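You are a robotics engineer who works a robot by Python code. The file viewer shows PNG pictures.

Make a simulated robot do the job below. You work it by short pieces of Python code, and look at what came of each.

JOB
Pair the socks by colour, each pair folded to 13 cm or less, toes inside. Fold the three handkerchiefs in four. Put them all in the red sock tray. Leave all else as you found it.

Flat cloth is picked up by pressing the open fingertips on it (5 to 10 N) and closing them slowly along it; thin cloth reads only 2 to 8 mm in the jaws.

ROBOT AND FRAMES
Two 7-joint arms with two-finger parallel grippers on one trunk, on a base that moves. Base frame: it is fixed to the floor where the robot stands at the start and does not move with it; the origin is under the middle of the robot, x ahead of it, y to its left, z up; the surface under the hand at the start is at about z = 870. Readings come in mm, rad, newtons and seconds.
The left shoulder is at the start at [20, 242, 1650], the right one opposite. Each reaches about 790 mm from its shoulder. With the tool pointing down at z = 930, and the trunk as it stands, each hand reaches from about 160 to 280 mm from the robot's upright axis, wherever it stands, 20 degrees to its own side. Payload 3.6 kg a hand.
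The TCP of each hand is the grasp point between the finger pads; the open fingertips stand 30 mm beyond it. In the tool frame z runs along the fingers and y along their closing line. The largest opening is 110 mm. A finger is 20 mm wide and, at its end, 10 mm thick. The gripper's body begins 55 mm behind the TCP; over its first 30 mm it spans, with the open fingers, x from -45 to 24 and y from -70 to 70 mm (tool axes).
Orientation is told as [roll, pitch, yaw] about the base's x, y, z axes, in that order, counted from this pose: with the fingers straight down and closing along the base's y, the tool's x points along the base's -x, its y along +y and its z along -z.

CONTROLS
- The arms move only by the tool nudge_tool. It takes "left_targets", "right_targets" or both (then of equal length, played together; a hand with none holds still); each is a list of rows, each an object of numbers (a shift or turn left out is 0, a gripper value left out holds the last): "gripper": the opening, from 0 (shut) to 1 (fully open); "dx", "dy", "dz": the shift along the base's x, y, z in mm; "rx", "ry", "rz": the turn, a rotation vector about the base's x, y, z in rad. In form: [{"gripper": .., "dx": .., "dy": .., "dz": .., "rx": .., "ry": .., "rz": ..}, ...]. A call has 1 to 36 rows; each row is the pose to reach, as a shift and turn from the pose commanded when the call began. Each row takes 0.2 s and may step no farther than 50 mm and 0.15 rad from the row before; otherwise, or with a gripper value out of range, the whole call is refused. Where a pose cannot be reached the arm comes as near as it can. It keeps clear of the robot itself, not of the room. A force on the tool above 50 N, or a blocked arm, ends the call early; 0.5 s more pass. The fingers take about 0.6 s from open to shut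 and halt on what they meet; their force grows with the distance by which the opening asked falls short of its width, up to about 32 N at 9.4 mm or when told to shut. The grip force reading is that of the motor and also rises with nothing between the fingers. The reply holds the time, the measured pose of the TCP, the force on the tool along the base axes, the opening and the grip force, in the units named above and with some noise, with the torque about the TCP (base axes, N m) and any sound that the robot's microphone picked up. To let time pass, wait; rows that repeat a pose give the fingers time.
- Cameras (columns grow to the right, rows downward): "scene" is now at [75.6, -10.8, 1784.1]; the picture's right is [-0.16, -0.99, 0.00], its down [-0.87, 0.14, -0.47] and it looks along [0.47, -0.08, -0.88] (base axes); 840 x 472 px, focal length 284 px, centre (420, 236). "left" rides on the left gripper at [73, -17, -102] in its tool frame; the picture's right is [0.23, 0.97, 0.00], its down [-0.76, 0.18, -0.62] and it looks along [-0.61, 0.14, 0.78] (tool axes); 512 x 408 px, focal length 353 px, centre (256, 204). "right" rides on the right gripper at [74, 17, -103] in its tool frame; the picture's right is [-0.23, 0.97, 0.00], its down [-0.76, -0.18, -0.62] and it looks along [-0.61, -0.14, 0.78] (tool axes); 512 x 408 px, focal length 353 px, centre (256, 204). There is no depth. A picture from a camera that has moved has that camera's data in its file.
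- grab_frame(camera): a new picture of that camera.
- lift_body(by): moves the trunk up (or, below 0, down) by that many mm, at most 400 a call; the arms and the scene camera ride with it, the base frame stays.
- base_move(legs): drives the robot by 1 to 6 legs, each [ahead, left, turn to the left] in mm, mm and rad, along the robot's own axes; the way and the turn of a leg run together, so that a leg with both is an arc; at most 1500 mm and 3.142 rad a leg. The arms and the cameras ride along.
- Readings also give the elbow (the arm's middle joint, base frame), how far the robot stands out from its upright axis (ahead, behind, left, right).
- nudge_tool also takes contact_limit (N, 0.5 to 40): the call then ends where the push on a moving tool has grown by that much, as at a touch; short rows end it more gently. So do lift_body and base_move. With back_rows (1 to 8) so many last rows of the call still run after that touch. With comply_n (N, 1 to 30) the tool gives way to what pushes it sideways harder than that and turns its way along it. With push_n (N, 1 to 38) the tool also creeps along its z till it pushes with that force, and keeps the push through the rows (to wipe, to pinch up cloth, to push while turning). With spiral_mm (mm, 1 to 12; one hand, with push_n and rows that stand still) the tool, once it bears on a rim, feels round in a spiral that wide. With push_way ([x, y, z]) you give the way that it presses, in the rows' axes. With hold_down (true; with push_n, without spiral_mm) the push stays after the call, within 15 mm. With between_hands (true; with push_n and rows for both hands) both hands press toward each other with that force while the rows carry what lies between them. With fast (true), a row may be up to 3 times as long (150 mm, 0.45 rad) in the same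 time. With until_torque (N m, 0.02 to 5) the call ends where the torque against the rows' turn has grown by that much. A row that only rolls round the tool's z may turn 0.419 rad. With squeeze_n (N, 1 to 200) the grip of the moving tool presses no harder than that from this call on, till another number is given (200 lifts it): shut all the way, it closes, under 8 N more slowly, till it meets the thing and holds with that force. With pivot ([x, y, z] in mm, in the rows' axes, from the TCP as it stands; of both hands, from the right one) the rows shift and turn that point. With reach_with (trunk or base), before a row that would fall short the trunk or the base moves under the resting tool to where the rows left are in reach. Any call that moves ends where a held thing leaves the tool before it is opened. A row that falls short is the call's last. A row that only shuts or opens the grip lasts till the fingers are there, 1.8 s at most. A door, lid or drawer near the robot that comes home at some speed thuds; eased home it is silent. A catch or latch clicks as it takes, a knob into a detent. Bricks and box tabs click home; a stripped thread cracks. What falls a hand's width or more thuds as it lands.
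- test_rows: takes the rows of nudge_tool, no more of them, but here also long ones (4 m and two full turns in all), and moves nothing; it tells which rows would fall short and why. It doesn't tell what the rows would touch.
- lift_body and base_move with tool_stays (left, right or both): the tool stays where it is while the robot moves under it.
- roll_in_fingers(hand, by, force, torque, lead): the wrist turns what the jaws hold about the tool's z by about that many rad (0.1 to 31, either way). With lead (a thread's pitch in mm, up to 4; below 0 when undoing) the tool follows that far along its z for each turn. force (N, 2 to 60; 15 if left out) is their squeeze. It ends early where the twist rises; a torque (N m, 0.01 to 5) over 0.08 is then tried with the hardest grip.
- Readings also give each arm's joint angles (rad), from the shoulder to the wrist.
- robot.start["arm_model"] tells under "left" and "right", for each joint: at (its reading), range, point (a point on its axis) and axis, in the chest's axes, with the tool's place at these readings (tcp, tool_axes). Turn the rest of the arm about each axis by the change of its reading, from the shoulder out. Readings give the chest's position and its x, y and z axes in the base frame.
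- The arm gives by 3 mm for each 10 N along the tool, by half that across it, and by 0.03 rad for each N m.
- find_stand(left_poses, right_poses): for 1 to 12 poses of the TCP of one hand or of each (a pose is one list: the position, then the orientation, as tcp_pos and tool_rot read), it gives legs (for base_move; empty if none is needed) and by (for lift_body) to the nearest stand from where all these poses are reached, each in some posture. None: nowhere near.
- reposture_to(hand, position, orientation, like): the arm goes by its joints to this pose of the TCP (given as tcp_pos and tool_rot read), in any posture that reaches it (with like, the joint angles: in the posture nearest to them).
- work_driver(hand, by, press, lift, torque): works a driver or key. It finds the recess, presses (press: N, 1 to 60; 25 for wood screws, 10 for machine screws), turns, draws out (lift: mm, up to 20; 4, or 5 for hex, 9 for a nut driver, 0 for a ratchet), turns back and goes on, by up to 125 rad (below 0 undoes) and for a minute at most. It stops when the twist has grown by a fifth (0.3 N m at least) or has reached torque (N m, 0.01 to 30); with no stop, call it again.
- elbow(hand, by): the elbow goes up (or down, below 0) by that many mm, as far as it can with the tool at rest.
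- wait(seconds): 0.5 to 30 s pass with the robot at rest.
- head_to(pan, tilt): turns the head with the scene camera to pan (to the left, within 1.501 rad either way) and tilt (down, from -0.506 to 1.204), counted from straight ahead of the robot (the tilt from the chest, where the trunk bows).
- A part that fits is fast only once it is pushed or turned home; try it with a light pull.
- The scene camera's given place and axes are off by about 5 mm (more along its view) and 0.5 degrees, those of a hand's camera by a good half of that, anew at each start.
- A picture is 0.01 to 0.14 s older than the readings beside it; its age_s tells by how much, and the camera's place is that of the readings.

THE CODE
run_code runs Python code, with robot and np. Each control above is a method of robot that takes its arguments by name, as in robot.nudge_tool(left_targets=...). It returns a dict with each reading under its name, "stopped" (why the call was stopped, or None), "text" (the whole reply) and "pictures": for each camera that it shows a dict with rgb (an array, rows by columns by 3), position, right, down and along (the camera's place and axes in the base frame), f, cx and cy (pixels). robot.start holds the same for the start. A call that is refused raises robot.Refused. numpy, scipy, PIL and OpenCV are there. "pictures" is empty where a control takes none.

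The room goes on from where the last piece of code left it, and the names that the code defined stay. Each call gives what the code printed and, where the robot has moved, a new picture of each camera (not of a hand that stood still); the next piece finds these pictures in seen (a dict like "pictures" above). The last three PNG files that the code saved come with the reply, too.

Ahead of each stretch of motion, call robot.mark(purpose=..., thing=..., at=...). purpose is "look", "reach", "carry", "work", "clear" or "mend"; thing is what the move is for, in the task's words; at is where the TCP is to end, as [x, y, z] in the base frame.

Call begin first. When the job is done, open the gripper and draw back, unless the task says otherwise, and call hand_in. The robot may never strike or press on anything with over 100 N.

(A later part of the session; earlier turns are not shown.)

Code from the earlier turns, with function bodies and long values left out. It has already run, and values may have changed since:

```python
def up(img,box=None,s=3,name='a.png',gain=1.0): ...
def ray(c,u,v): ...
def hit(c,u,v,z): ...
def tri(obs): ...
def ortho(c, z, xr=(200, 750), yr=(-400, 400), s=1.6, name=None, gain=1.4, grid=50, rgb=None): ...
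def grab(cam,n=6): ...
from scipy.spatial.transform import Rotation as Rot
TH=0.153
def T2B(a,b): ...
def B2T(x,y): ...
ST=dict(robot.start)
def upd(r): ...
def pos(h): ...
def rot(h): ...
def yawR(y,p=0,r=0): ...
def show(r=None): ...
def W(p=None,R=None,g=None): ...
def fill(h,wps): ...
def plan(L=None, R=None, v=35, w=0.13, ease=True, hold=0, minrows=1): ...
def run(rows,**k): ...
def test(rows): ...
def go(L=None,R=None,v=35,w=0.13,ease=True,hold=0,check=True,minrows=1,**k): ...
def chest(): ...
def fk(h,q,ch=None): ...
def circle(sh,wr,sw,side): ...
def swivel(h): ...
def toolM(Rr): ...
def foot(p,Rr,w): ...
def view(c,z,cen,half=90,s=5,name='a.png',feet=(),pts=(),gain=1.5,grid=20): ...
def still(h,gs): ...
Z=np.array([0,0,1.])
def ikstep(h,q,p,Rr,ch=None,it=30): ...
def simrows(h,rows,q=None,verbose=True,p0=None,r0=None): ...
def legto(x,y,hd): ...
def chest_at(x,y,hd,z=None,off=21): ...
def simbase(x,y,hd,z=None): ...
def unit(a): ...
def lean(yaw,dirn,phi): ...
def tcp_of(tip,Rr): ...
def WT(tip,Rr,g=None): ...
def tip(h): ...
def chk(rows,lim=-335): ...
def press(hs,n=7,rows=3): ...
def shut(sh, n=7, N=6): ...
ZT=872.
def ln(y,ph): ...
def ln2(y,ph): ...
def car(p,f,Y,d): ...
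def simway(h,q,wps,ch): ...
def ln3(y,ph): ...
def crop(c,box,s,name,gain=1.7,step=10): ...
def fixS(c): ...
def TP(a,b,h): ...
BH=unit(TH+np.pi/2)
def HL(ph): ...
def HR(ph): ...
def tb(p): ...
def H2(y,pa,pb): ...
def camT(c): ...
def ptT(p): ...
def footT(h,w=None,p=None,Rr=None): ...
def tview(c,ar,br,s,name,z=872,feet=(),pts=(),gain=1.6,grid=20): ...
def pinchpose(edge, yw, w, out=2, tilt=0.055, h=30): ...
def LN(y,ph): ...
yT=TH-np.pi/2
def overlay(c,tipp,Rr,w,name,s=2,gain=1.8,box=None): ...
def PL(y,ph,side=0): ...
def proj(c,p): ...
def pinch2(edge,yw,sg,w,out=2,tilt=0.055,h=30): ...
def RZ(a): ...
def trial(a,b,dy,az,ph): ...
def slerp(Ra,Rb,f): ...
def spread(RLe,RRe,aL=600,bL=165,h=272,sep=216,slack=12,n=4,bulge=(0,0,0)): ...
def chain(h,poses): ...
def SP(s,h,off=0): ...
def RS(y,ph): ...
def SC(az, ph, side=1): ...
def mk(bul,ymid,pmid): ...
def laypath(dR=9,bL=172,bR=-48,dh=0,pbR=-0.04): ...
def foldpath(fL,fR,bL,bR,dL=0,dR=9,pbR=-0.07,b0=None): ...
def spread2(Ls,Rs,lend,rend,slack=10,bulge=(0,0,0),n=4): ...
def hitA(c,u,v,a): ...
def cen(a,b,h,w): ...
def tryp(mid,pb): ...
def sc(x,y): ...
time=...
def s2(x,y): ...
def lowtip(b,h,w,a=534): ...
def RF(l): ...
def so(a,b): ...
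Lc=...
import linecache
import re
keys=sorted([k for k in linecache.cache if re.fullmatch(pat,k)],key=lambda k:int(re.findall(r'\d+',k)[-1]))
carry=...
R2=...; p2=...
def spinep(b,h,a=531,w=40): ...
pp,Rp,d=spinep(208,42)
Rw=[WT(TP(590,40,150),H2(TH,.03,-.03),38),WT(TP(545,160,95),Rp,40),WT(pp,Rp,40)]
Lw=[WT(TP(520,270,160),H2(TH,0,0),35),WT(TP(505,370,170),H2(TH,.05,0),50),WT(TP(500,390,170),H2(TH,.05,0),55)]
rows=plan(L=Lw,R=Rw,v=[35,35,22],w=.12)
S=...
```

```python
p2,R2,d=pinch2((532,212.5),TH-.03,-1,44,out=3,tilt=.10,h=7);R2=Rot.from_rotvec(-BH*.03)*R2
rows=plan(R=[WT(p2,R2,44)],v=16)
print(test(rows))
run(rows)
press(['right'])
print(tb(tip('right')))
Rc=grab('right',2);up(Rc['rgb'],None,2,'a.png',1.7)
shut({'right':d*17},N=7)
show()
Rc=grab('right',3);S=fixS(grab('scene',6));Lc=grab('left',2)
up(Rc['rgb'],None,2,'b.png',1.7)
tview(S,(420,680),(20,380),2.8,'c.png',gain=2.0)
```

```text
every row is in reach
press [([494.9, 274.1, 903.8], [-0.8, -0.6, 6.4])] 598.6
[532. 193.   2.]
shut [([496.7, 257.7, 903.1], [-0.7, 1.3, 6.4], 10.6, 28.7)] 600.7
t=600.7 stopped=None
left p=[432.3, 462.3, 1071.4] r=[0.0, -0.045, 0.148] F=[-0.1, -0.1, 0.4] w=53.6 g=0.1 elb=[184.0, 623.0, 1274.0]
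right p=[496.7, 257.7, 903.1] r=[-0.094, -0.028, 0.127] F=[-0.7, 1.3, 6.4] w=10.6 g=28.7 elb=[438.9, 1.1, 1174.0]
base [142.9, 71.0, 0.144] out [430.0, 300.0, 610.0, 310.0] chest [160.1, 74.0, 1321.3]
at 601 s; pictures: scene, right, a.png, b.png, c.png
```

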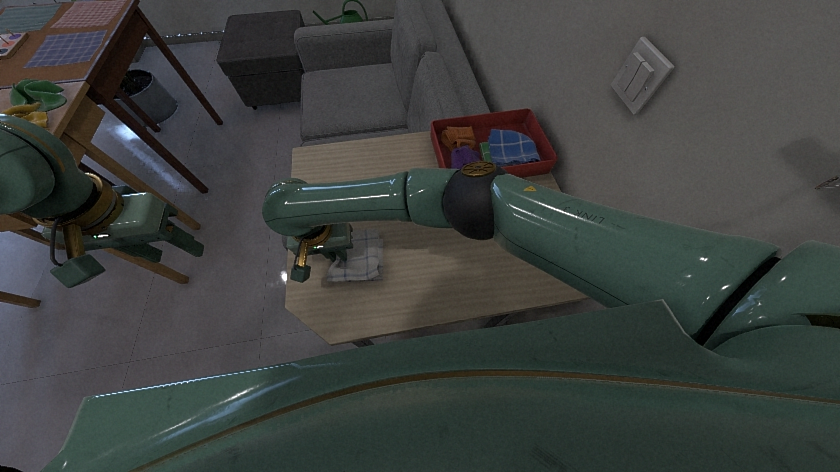

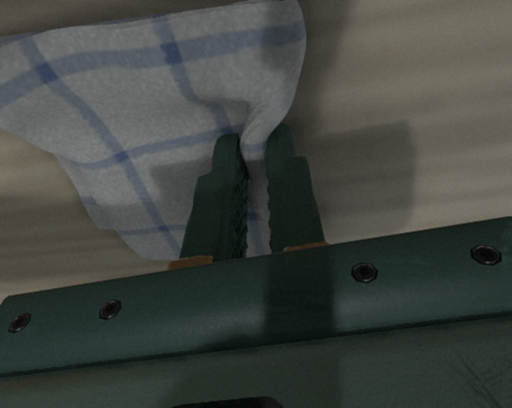

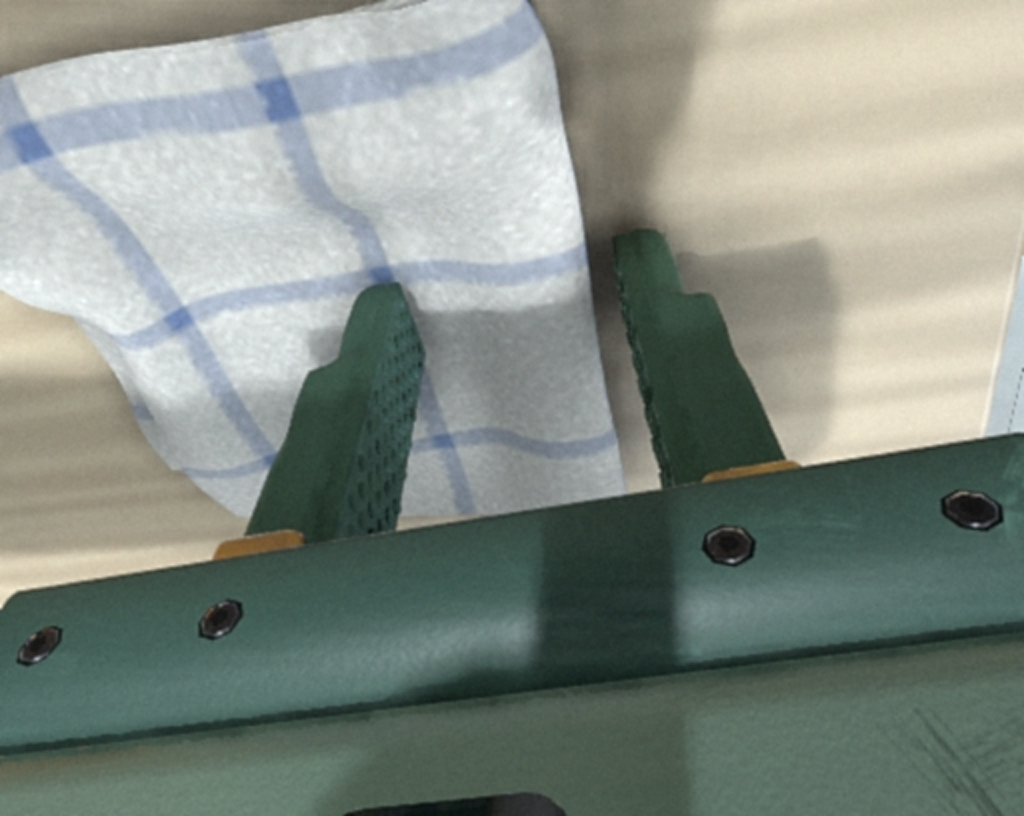

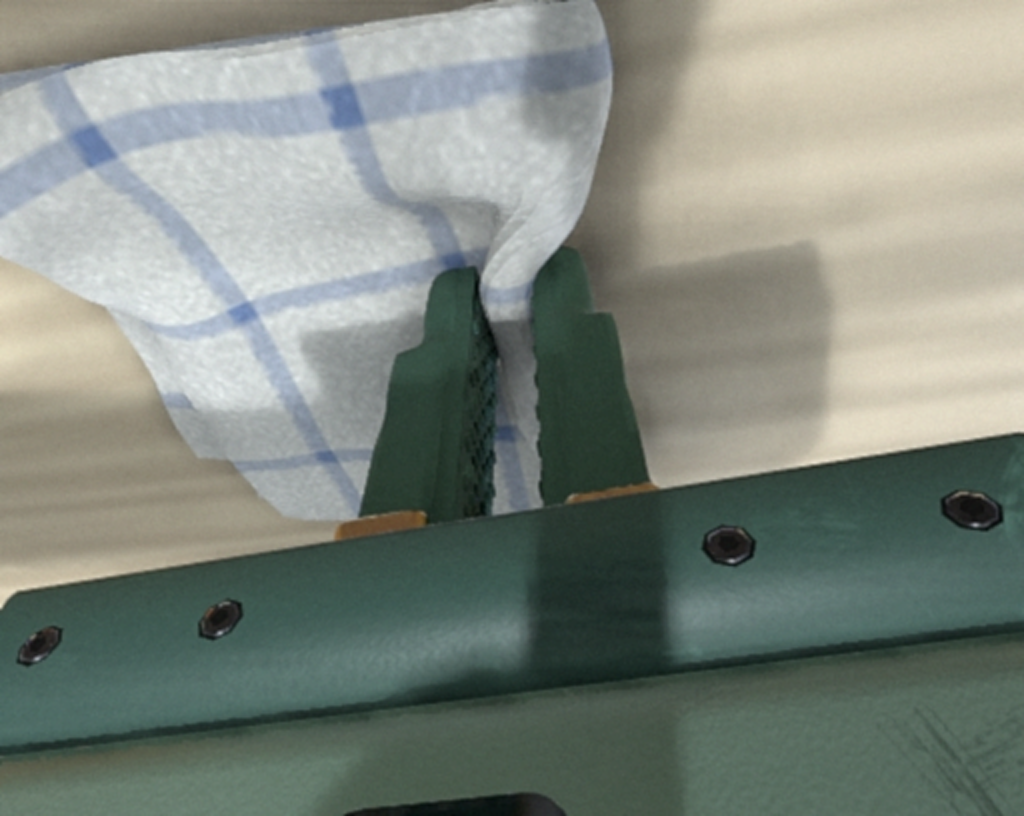

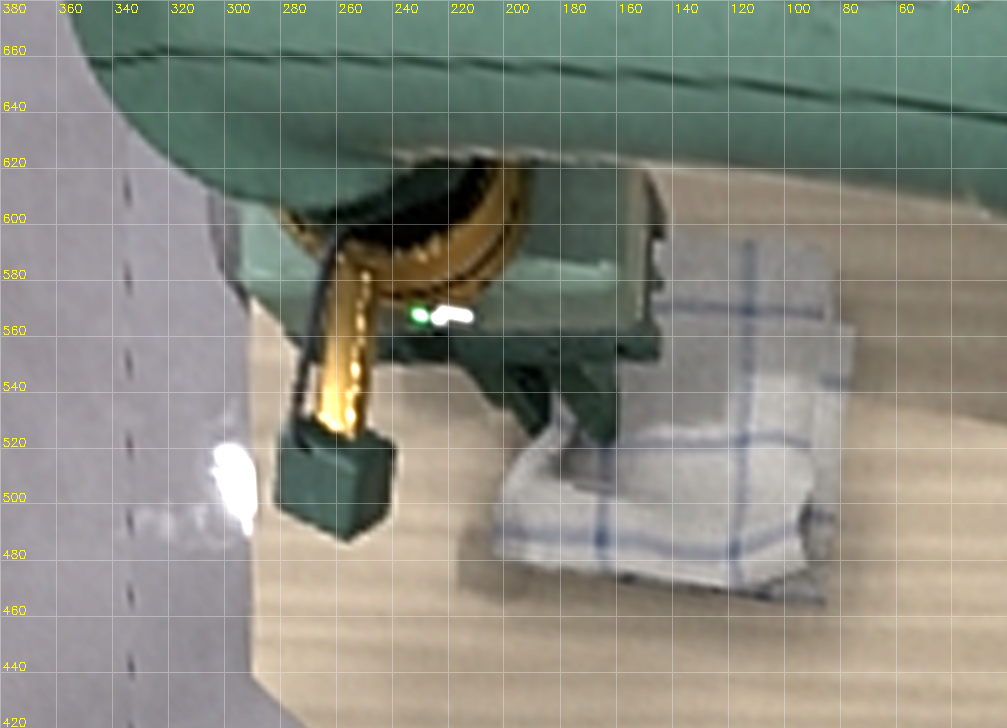

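```python
t0=tip('right');R0_=rot('right')
Rw=[WT(t0+Z*4,R0_,0),WT(t0+Z*14-BH*2,R0_),WT(TP(533,160,58),H2(TH-.03,.03,-.06)),WT(TP(542,125,115),H2(.05,.05,0)),WT(TP(575,80,160),H2(-.15,.12,0))]
rows=plan(R=Rw,v=[3,6,16,22,26],w=.1,ease=True);print(len(rows['right_targets']))
if chk(rows):
    robot.mark(purpose='carry',thing='folded grey handkerchief to the tray',at=tcp_of(TP(750,-295,45),H2(yT,.35,0)).round().tolist())
    run(rows);show();print(swivel('right'))
    Rc=grab('right',3);S=fixS(grab('scene',6));Lc=grab('left',2)
    up(Rc['rgb'],None,2,'b.png',1.7)
    crop(S,(300,130,420,260),7,'a.png',2.2,10)
```

```text
13
right pred elbow end [ 520. -126. 1260.] min b -204 max err 0.0 q [ 1.43  0.12 -1.57  1.61  1.86 -1.88  2.39]
t=603.8 stopped=None
left p=[432.6, 462.2, 1071.4] r=[0.0, -0.044, 0.148] F=[-0.1, -0.1, 0.5] w=53.6 g=0.1 elb=[184.0, 623.0, 1274.0]
right p=[553.5, 165.6, 1059.7] r=[0.035, -0.119, -0.157] F=[-1.1, -0.5, -0.6] w=7.4 g=18.7 elb=[520.9, -127.0, 1260.0]
base [142.9, 71.0, 0.144] out [460.0, 300.0, 610.0, 310.0] chest [160.4, 73.9, 1321.3]
(84, 2)
at 605 s; pictures: scene, right, b.png, a.png
```

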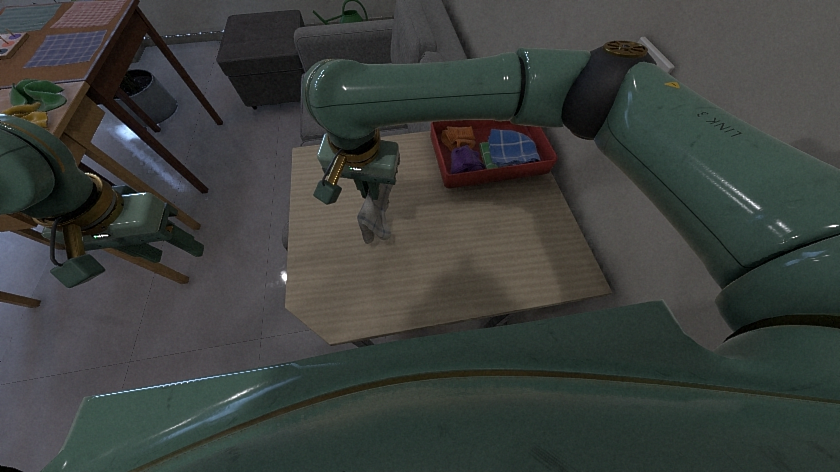

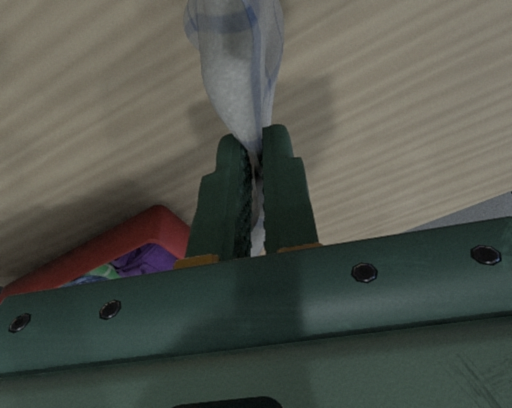

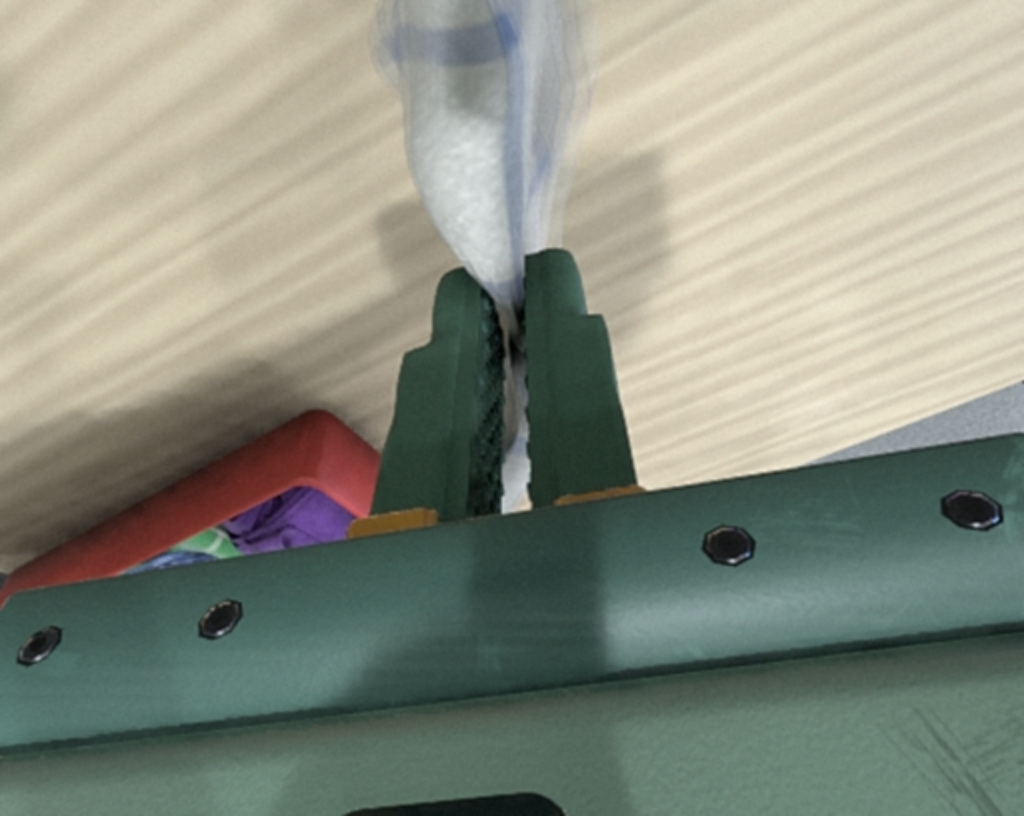

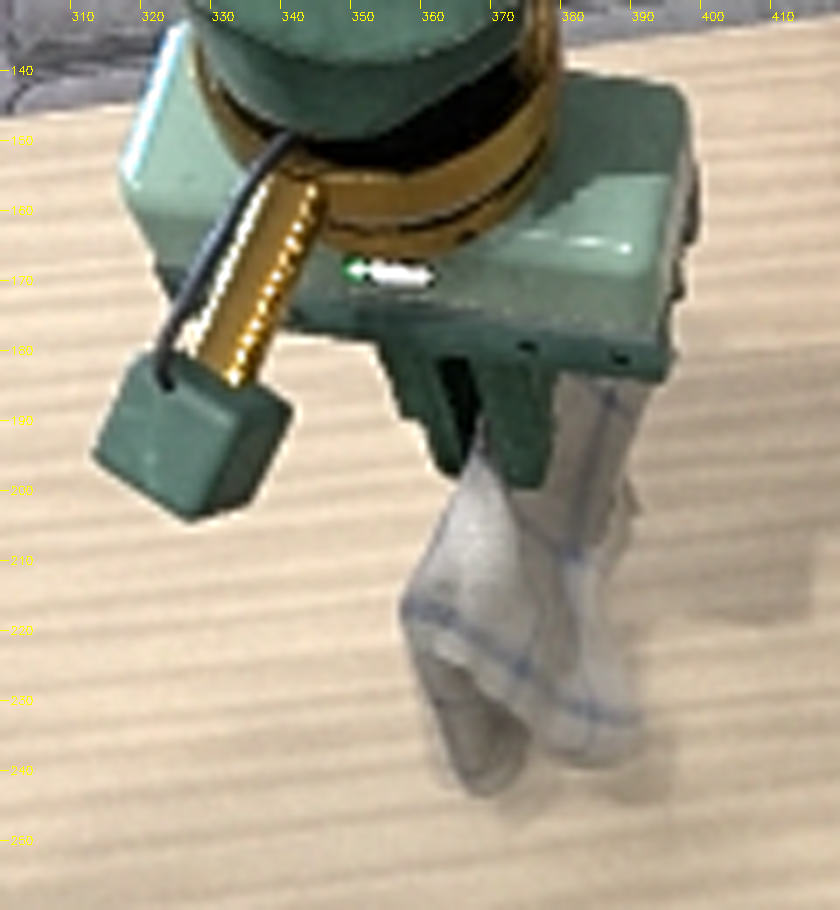

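```python
_,_,pts,_=fk('right',ST['right_joint angles'])
for s in (84,60,45,35,30,20): 
    e=circle(pts[1],pts[5],np.radians(s),-1);print(s,tb(e),round(e[2]-pts[3][2]))
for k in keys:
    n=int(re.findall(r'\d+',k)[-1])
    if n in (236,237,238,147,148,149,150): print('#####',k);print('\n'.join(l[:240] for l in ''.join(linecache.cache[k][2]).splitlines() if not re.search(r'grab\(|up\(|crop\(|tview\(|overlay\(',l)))
time.sleep(1)
Rc=grab('right',2);S=fixS(grab('scene',4))
up(Rc['rgb'],(150,0,350,200),4,'b.png',1.7)
crop(S,(340,170,410,260),10,'a.png',2.2,10)
```

```text
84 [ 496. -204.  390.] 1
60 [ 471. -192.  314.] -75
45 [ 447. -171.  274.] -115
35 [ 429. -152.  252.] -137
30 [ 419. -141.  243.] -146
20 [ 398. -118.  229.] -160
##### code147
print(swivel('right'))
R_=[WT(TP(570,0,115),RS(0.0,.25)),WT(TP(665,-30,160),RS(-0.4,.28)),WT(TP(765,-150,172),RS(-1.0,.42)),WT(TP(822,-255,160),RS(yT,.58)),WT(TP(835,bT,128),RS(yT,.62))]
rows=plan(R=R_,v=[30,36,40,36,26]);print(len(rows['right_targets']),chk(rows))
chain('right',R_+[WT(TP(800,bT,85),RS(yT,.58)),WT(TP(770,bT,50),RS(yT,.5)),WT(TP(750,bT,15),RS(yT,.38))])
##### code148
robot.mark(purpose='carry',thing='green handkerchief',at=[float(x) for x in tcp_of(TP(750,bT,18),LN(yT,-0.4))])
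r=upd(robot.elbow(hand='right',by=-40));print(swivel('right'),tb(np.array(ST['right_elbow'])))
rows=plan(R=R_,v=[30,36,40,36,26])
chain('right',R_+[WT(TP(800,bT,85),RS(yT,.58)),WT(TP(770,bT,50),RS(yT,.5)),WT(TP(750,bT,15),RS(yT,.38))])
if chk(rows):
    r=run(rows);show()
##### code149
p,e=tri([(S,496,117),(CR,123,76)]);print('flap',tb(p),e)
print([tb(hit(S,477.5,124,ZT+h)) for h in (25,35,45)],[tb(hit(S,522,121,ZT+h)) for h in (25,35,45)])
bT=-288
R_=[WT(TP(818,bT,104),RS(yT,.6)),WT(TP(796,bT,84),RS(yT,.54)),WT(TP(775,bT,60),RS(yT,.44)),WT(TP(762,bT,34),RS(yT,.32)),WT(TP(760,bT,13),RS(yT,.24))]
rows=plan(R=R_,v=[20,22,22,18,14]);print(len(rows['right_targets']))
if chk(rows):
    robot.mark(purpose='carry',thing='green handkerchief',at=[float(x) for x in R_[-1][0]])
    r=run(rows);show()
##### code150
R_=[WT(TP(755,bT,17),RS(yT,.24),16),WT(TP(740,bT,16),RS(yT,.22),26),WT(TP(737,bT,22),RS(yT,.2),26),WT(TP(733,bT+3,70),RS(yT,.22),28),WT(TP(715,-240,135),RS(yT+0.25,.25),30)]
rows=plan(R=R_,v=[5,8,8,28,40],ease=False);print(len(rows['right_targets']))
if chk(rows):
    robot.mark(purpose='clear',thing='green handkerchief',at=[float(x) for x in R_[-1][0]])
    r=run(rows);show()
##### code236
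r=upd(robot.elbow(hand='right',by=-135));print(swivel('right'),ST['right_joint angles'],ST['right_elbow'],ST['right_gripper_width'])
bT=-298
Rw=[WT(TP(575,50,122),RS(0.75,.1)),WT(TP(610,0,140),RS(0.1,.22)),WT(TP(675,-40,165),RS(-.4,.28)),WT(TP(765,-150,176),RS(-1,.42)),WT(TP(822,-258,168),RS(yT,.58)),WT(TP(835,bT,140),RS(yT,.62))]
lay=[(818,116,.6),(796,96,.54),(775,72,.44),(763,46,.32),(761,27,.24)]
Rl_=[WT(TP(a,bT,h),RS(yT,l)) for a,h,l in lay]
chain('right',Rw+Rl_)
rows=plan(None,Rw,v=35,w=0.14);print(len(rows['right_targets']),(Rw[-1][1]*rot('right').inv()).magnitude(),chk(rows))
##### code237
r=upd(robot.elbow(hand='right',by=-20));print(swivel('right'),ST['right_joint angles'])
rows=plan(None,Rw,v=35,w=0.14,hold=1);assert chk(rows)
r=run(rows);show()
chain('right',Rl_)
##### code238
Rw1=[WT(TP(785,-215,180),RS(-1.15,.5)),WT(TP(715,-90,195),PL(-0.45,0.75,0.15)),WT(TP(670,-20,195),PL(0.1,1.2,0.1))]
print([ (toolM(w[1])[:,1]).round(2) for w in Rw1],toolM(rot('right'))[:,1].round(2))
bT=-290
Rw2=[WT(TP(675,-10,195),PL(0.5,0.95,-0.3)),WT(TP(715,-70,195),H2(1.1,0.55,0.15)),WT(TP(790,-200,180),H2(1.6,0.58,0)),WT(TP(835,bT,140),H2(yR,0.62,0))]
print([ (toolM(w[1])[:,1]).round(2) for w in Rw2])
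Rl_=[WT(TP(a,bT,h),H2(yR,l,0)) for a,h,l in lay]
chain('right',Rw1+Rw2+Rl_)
at 607 s; pictures: b.png, a.png
```

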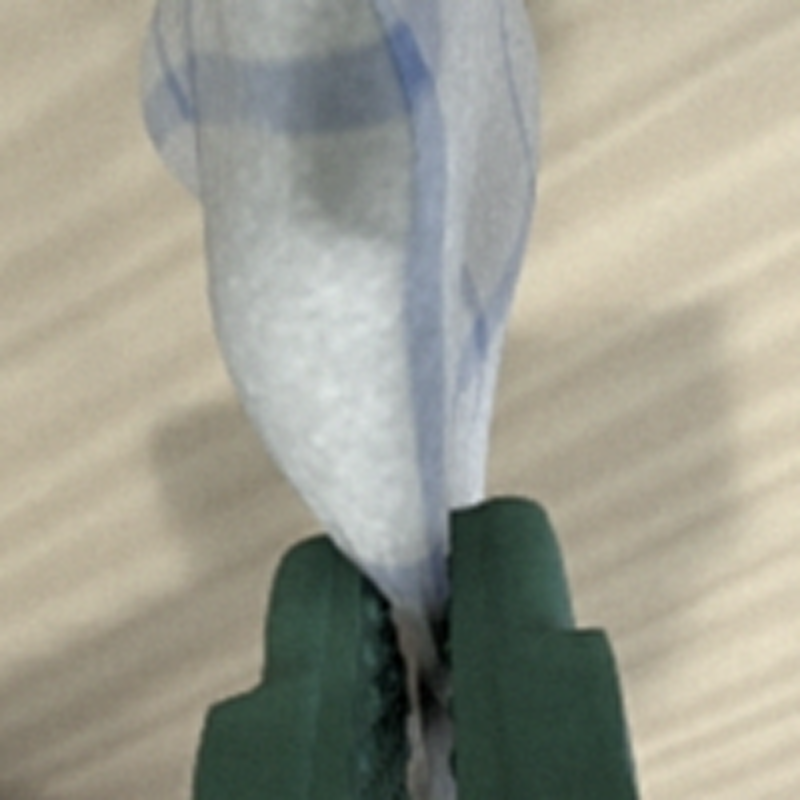

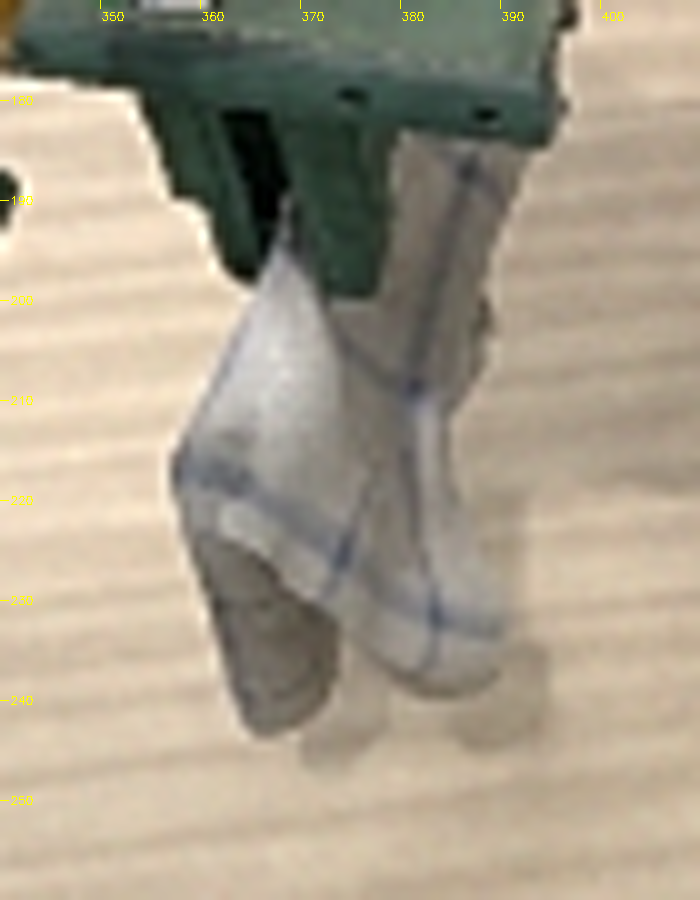

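```python
Rw=[WT(TP(660,20,185),H2(-.05,.07,-.05)),WT(TP(735,-90,192),H2(.05,.05,-.15)),WT(TP(768,-220,190),H2(TH-.03,.05,-.3)),WT(TP(772,-318,172),H2(TH-.03,.06,-.42))]
layg=[WT(TP(772,-322,138),H2(TH-.03,.07,-.45)),WT(TP(772,-295,120),H2(TH-.03,.08,-.45)),WT(TP(772,-268,92),H2(TH-.03,.1,-.45)),WT(TP(772,-252,62),H2(TH-.03,.12,-.42)),WT(TP(772,-248,42),H2(TH-.03,.13,-.4))]
chain('right',Rw+layg)
rows=plan(R=Rw,v=[32,36,34,24],w=.1);print(len(rows['right_targets']))
print(test(plan(R=Rw+layg,v=35)))
if chk(rows):
    run(rows);show()
    time.sleep(1.5)
    Rc=grab('right',2);S=fixS(grab('scene',4))
    up(Rc['rgb'],None,2,'b.png',1.7)
    crop(S,(420,50,580,200),6,'a.png',2.0,10)
```

```text
right [658.  21. 215.] [ 1.47  0.17 -1.48  1.32  1.97 -1.96  1.98] 0.0 elb [ 497. -218.  403.]
right [734. -86. 222.] [ 1.48  0.22 -1.42  1.    1.93 -2.04  1.54] 0.0 elb [ 496. -236.  408.]
right [ 767. -211.  219.] [ 1.48  0.32 -1.42  0.84  1.79 -2.03  1.19] 0.0 elb [ 490. -267.  409.]
right [ 770. -306.  199.] [ 1.45  0.43 -1.46  0.78  1.63 -1.92  1.  ] 0.0 elb [ 479. -299.  400.]
right [ 770. -309.  165.] [ 1.4   0.41 -1.48  0.74  1.55 -1.82  0.97] 0.0 elb [ 479. -291.  384.]
right [ 770. -282.  147.] [ 1.37  0.36 -1.5   0.73  1.53 -1.8   1.01] 0.0 elb [ 481. -276.  375.]
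right [ 769. -255.  119.] [ 1.33  0.29 -1.52  0.69  1.49 -1.73  1.03] 0.0 elb [ 482. -256.  361.]
right [ 768. -240.   89.] [ 1.29  0.24 -1.53  0.63  1.45 -1.62  0.99] 0.0 elb [ 481. -242.  347.]
right [ 768. -236.   69.] [ 1.26  0.21 -1.53  0.56  1.42 -1.54  0.94] 0.0 elb [ 479. -232.  338.]
16
every row is in reach
right pred elbow end [ 519. -222. 1272.] min b -299 max err 0.0 q [ 1.45  0.43 -1.45  0.78  1.63 -1.92  1.  ]
t=610.6 stopped=None
left p=[432.7, 462.0, 1071.5] r=[0.0, -0.044, 0.148] F=[-0.1, 0.0, 0.8] w=53.6 g=0.1 elb=[184.0, 623.0, 1274.0]
right p=[807.3, -186.3, 1071.3] r=[-0.422, -0.066, 0.147] F=[-1.0, -0.5, -0.5] w=7.1 g=18.5 elb=[519.1, -224.0, 1271.7]
base [142.9, 71.0, 0.144] out [670.0, 300.0, 610.0, 410.0] chest [160.5, 73.6, 1321.3]
at 612 s; pictures: scene, right, b.png, a.png
```

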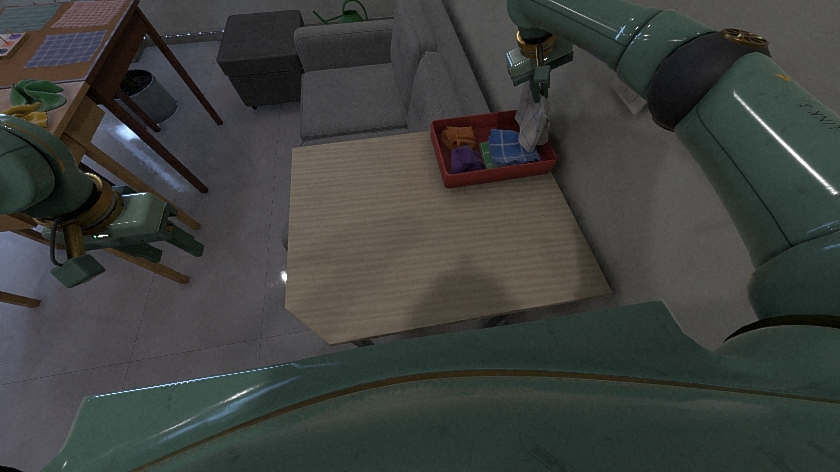

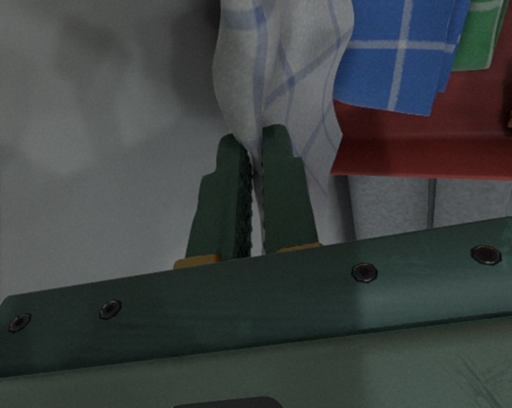

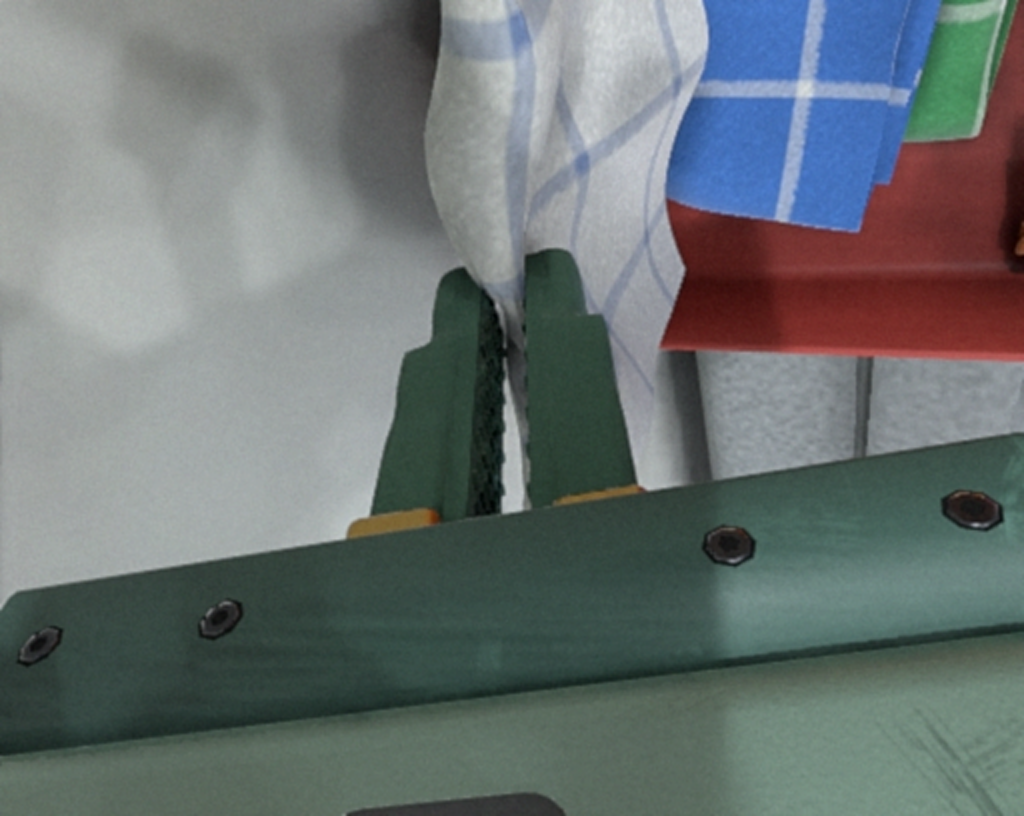

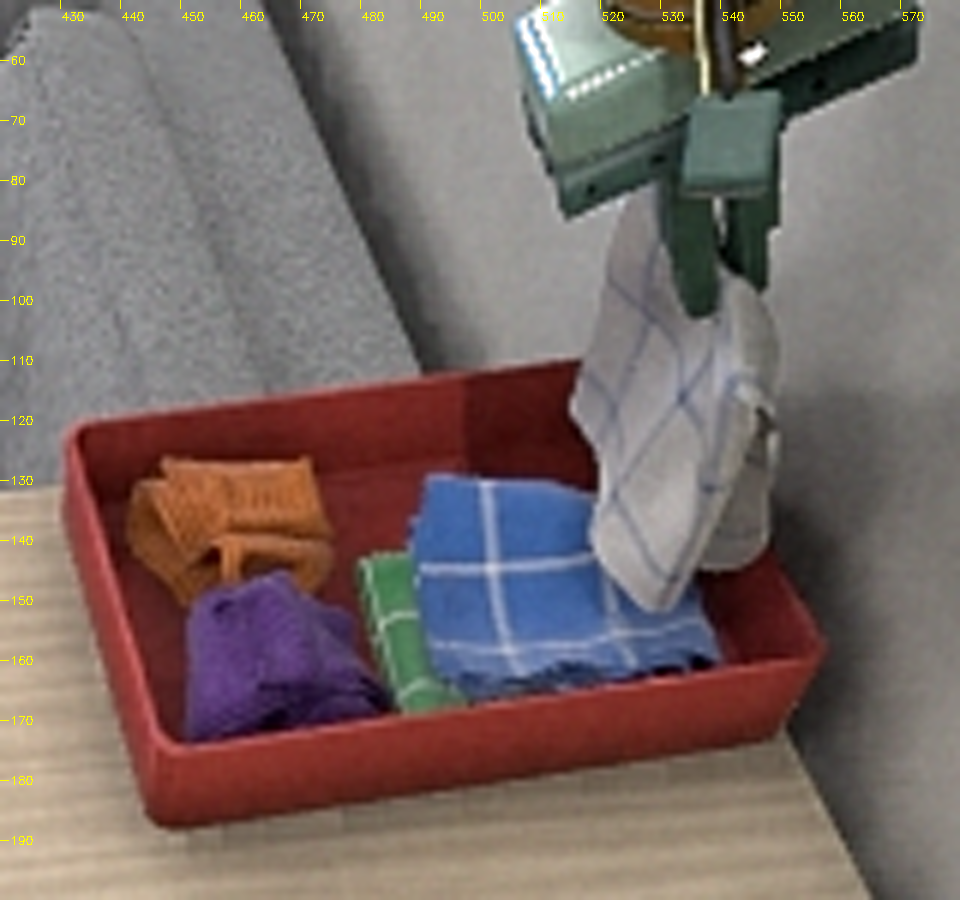

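```python
S=fixS(grab('scene',8));Rc=grab('right',3)
crop(S,(505,72,560,158),11,'a.png',2.0,5)
crop(Rc,(200,0,380,250),4,'b.png',1.7,10)
for n,s_,r_ in [('x22',(533.3,115.8),(291,81.5)),('x32',(522.5,134.5),(339,41)),('x31',(521.8,120.5),(323,120)),('farcorner',(514.5,117),(342,134)),('mid',(518.5,139),(353.5,24))]:
    p,e=tri([(S,*s_),(Rc,*r_)]);print(n,tb(p),e)
for h in (35,45,55,65,75): print(h,tb(hit(S,529,151.5,ZT+h)),tb(hit(S,542,144,ZT+h)),tb(hit(S,547,141,ZT+h)))
print(tb(tip('right')))
```

```text
x22 [ 763. -318.  127.] [np.float64(1.3), np.float64(1.3)]
x32 [ 767. -309.   70.] [np.float64(2.9), np.float64(2.9)]
x31 [ 821. -327.   67.] [np.float64(3.2), np.float64(3.2)]
farcorner [ 831. -312.   71.] [np.float64(0.9), np.float64(0.9)]
mid [ 763. -302.   60.] [np.float64(1.7), np.float64(1.7)]
35 [ 738. -332.   35.] [ 758. -375.   35.] [ 766. -392.   35.]
45 [ 729. -325.   45.] [ 749. -368.   45.] [ 757. -384.   45.]
55 [ 720. -318.   55.] [ 739. -360.   55.] [ 747. -377.   55.]
65 [ 711. -311.   65.] [ 730. -352.   65.] [ 738. -369.   65.]
75 [ 702. -304.   75.] [ 721. -345.   75.] [ 728. -361.   75.]
[ 771. -319.  172.]
at 612 s; pictures: a.png, b.png
```

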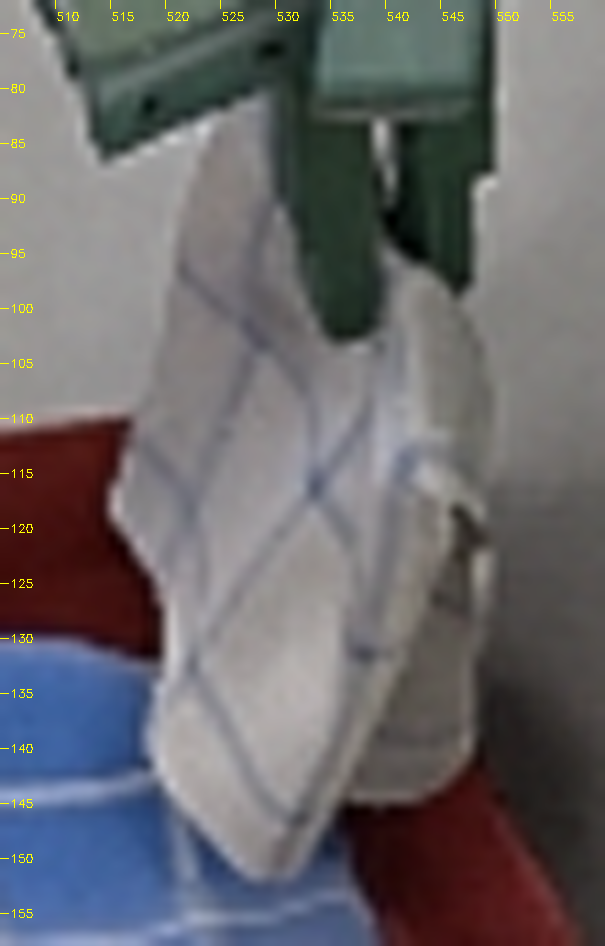

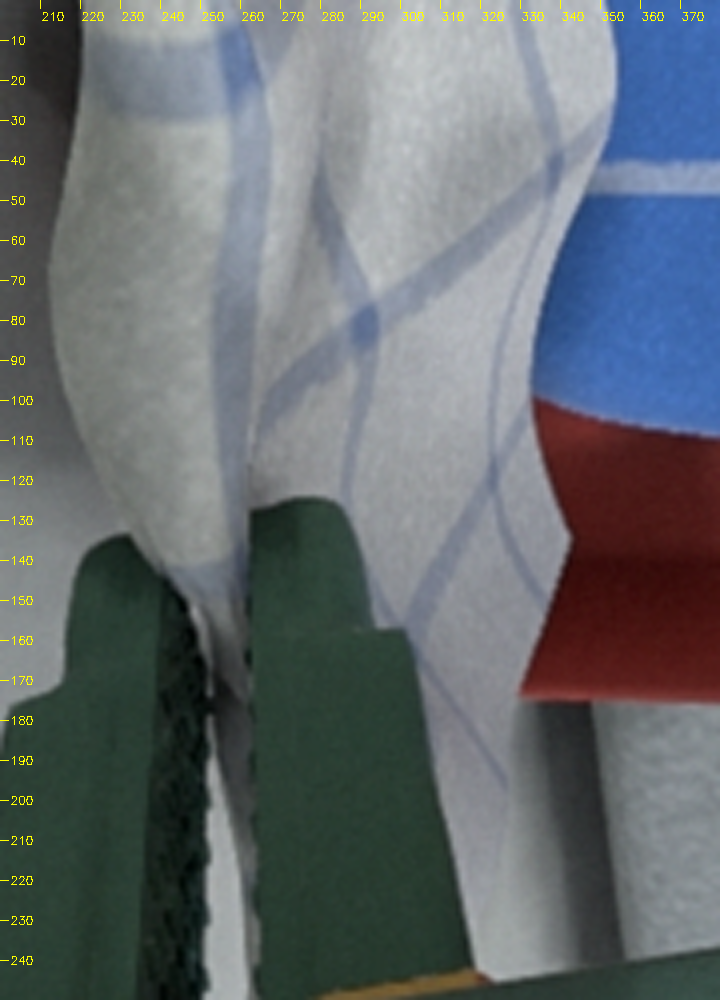

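```python
def HG(pa,pb=-.43): return H2(TH-.03,pa,pb)
lay1=[WT(TP(772,-325,151),HG(.06)),WT(TP(772,-349,144),HG(.06)),WT(TP(772,-350,138),HG(.06)),WT(TP(772,-335,130),HG(.06)),WT(TP(772,-310,119),HG(.07)),WT(TP(772,-283,100),HG(.08))]
rows=plan(R=lay1,v=[14,12,5,12,14,14],w=.1);print(len(rows['right_targets']))
if chk(rows):
    run(rows);show()
    Rc=grab('right',2);S=fixS(grab('scene',5))
    up(Rc['rgb'],None,2,'b.png',1.7)
    crop(S,(460,80,570,190),8,'a.png',2.0,10)
```

```text
12
right pred elbow end [ 517. -187. 1237.] min b -301 max err 0.0 q [ 1.34  0.31 -1.49  0.67  1.51 -1.74  0.98]
t=614.8 stopped=None
left p=[432.8, 462.3, 1071.3] r=[0.0, -0.044, 0.148] F=[-0.3, -0.2, 0.6] w=53.6 g=0.0 elb=[184.0, 623.0, 1274.0]
right p=[802.3, -148.9, 998.6] r=[-0.426, -0.082, 0.164] F=[-0.8, -0.8, -0.5] w=7.1 g=18.6 elb=[516.1, -187.0, 1235.0]
base [142.9, 71.0, 0.144] out [660.0, 300.0, 610.0, 380.0] chest [160.7, 74.0, 1321.3]
at 615 s; pictures: scene, right, b.png, a.png
```

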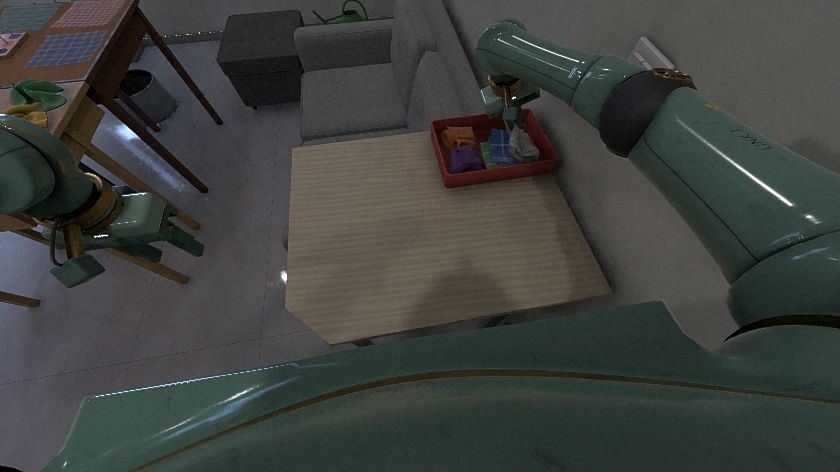

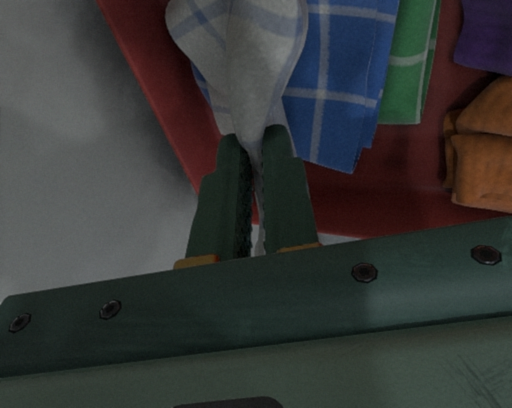

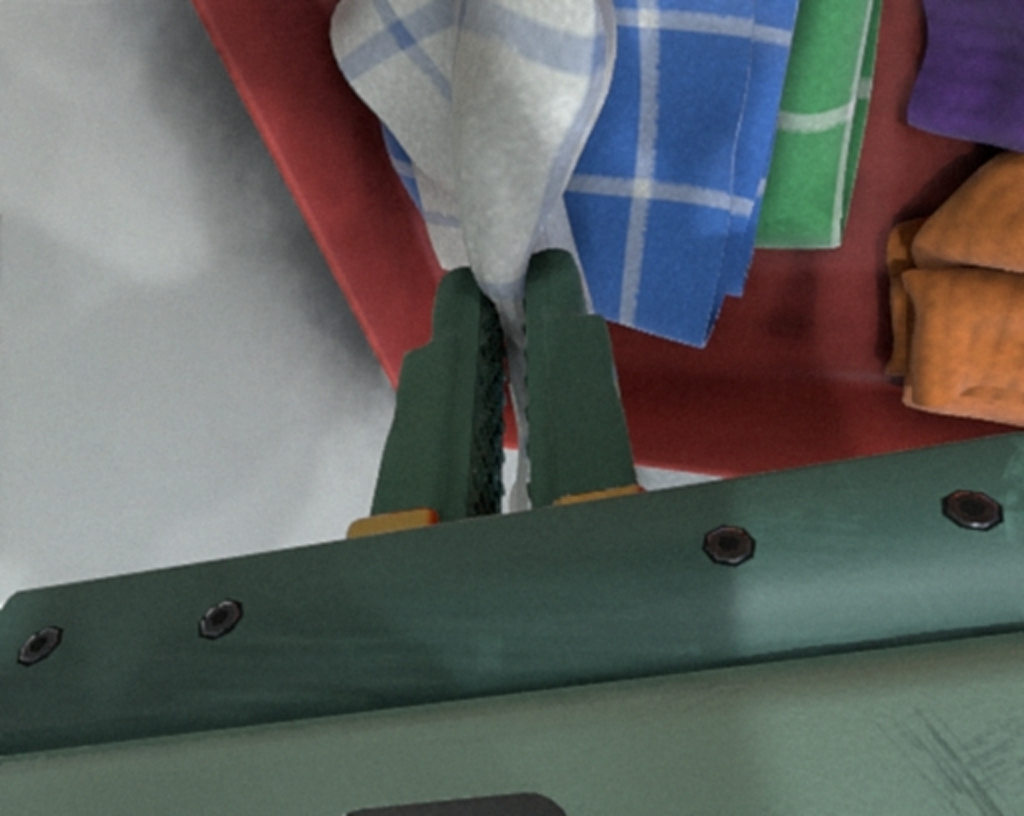

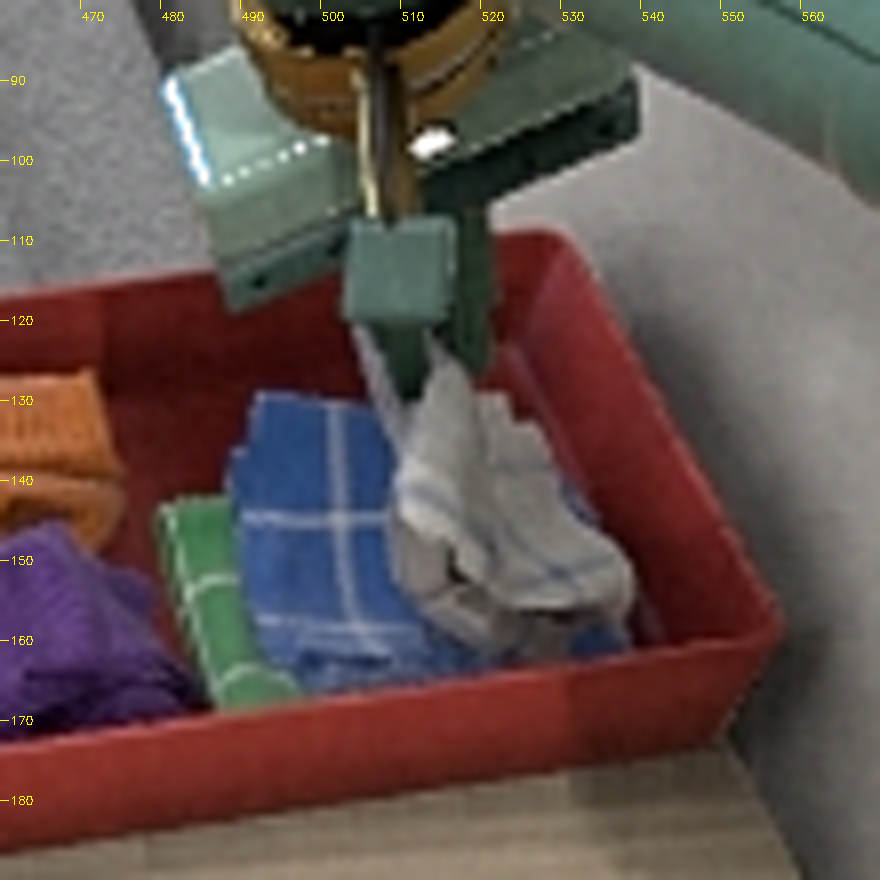

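```python
lay2=[WT(TP(772,-262,80),HG(.1,-.46)),WT(TP(772,-247,58),HG(.12,-.5)),WT(TP(772,-240,43),HG(.13,-.52))]
rows=plan(R=lay2,v=14,w=.1);print(len(rows['right_targets']))
if chk(rows):
    run(rows);show()
    Rc=grab('right',2);S=fixS(grab('scene',5))
    up(Rc['rgb'],None,2,'b.png',1.7)
    crop(S,(450,90,560,190),8,'a.png',2.0,10)
```

```text
7
right pred elbow end [ 504. -120. 1206.] min b -259 max err 0.0 q [ 1.25  0.1  -1.55  0.42  1.34 -1.57  0.97]
t=616.8 stopped=None
left p=[432.7, 462.3, 1071.3] r=[0.0, -0.044, 0.148] F=[-0.3, -0.4, 0.4] w=53.6 g=0.1 elb=[184.0, 623.0, 1274.0]
right p=[792.5, -105.0, 940.8] r=[-0.529, -0.127, 0.193] F=[-0.8, -0.6, -0.5] w=7.1 g=18.0 elb=[504.1, -123.0, 1204.9]
base [142.9, 71.0, 0.144] out [660.0, 300.0, 610.0, 310.0] chest [160.5, 74.0, 1321.3]
at 617 s; pictures: scene, right, b.png, a.png
```

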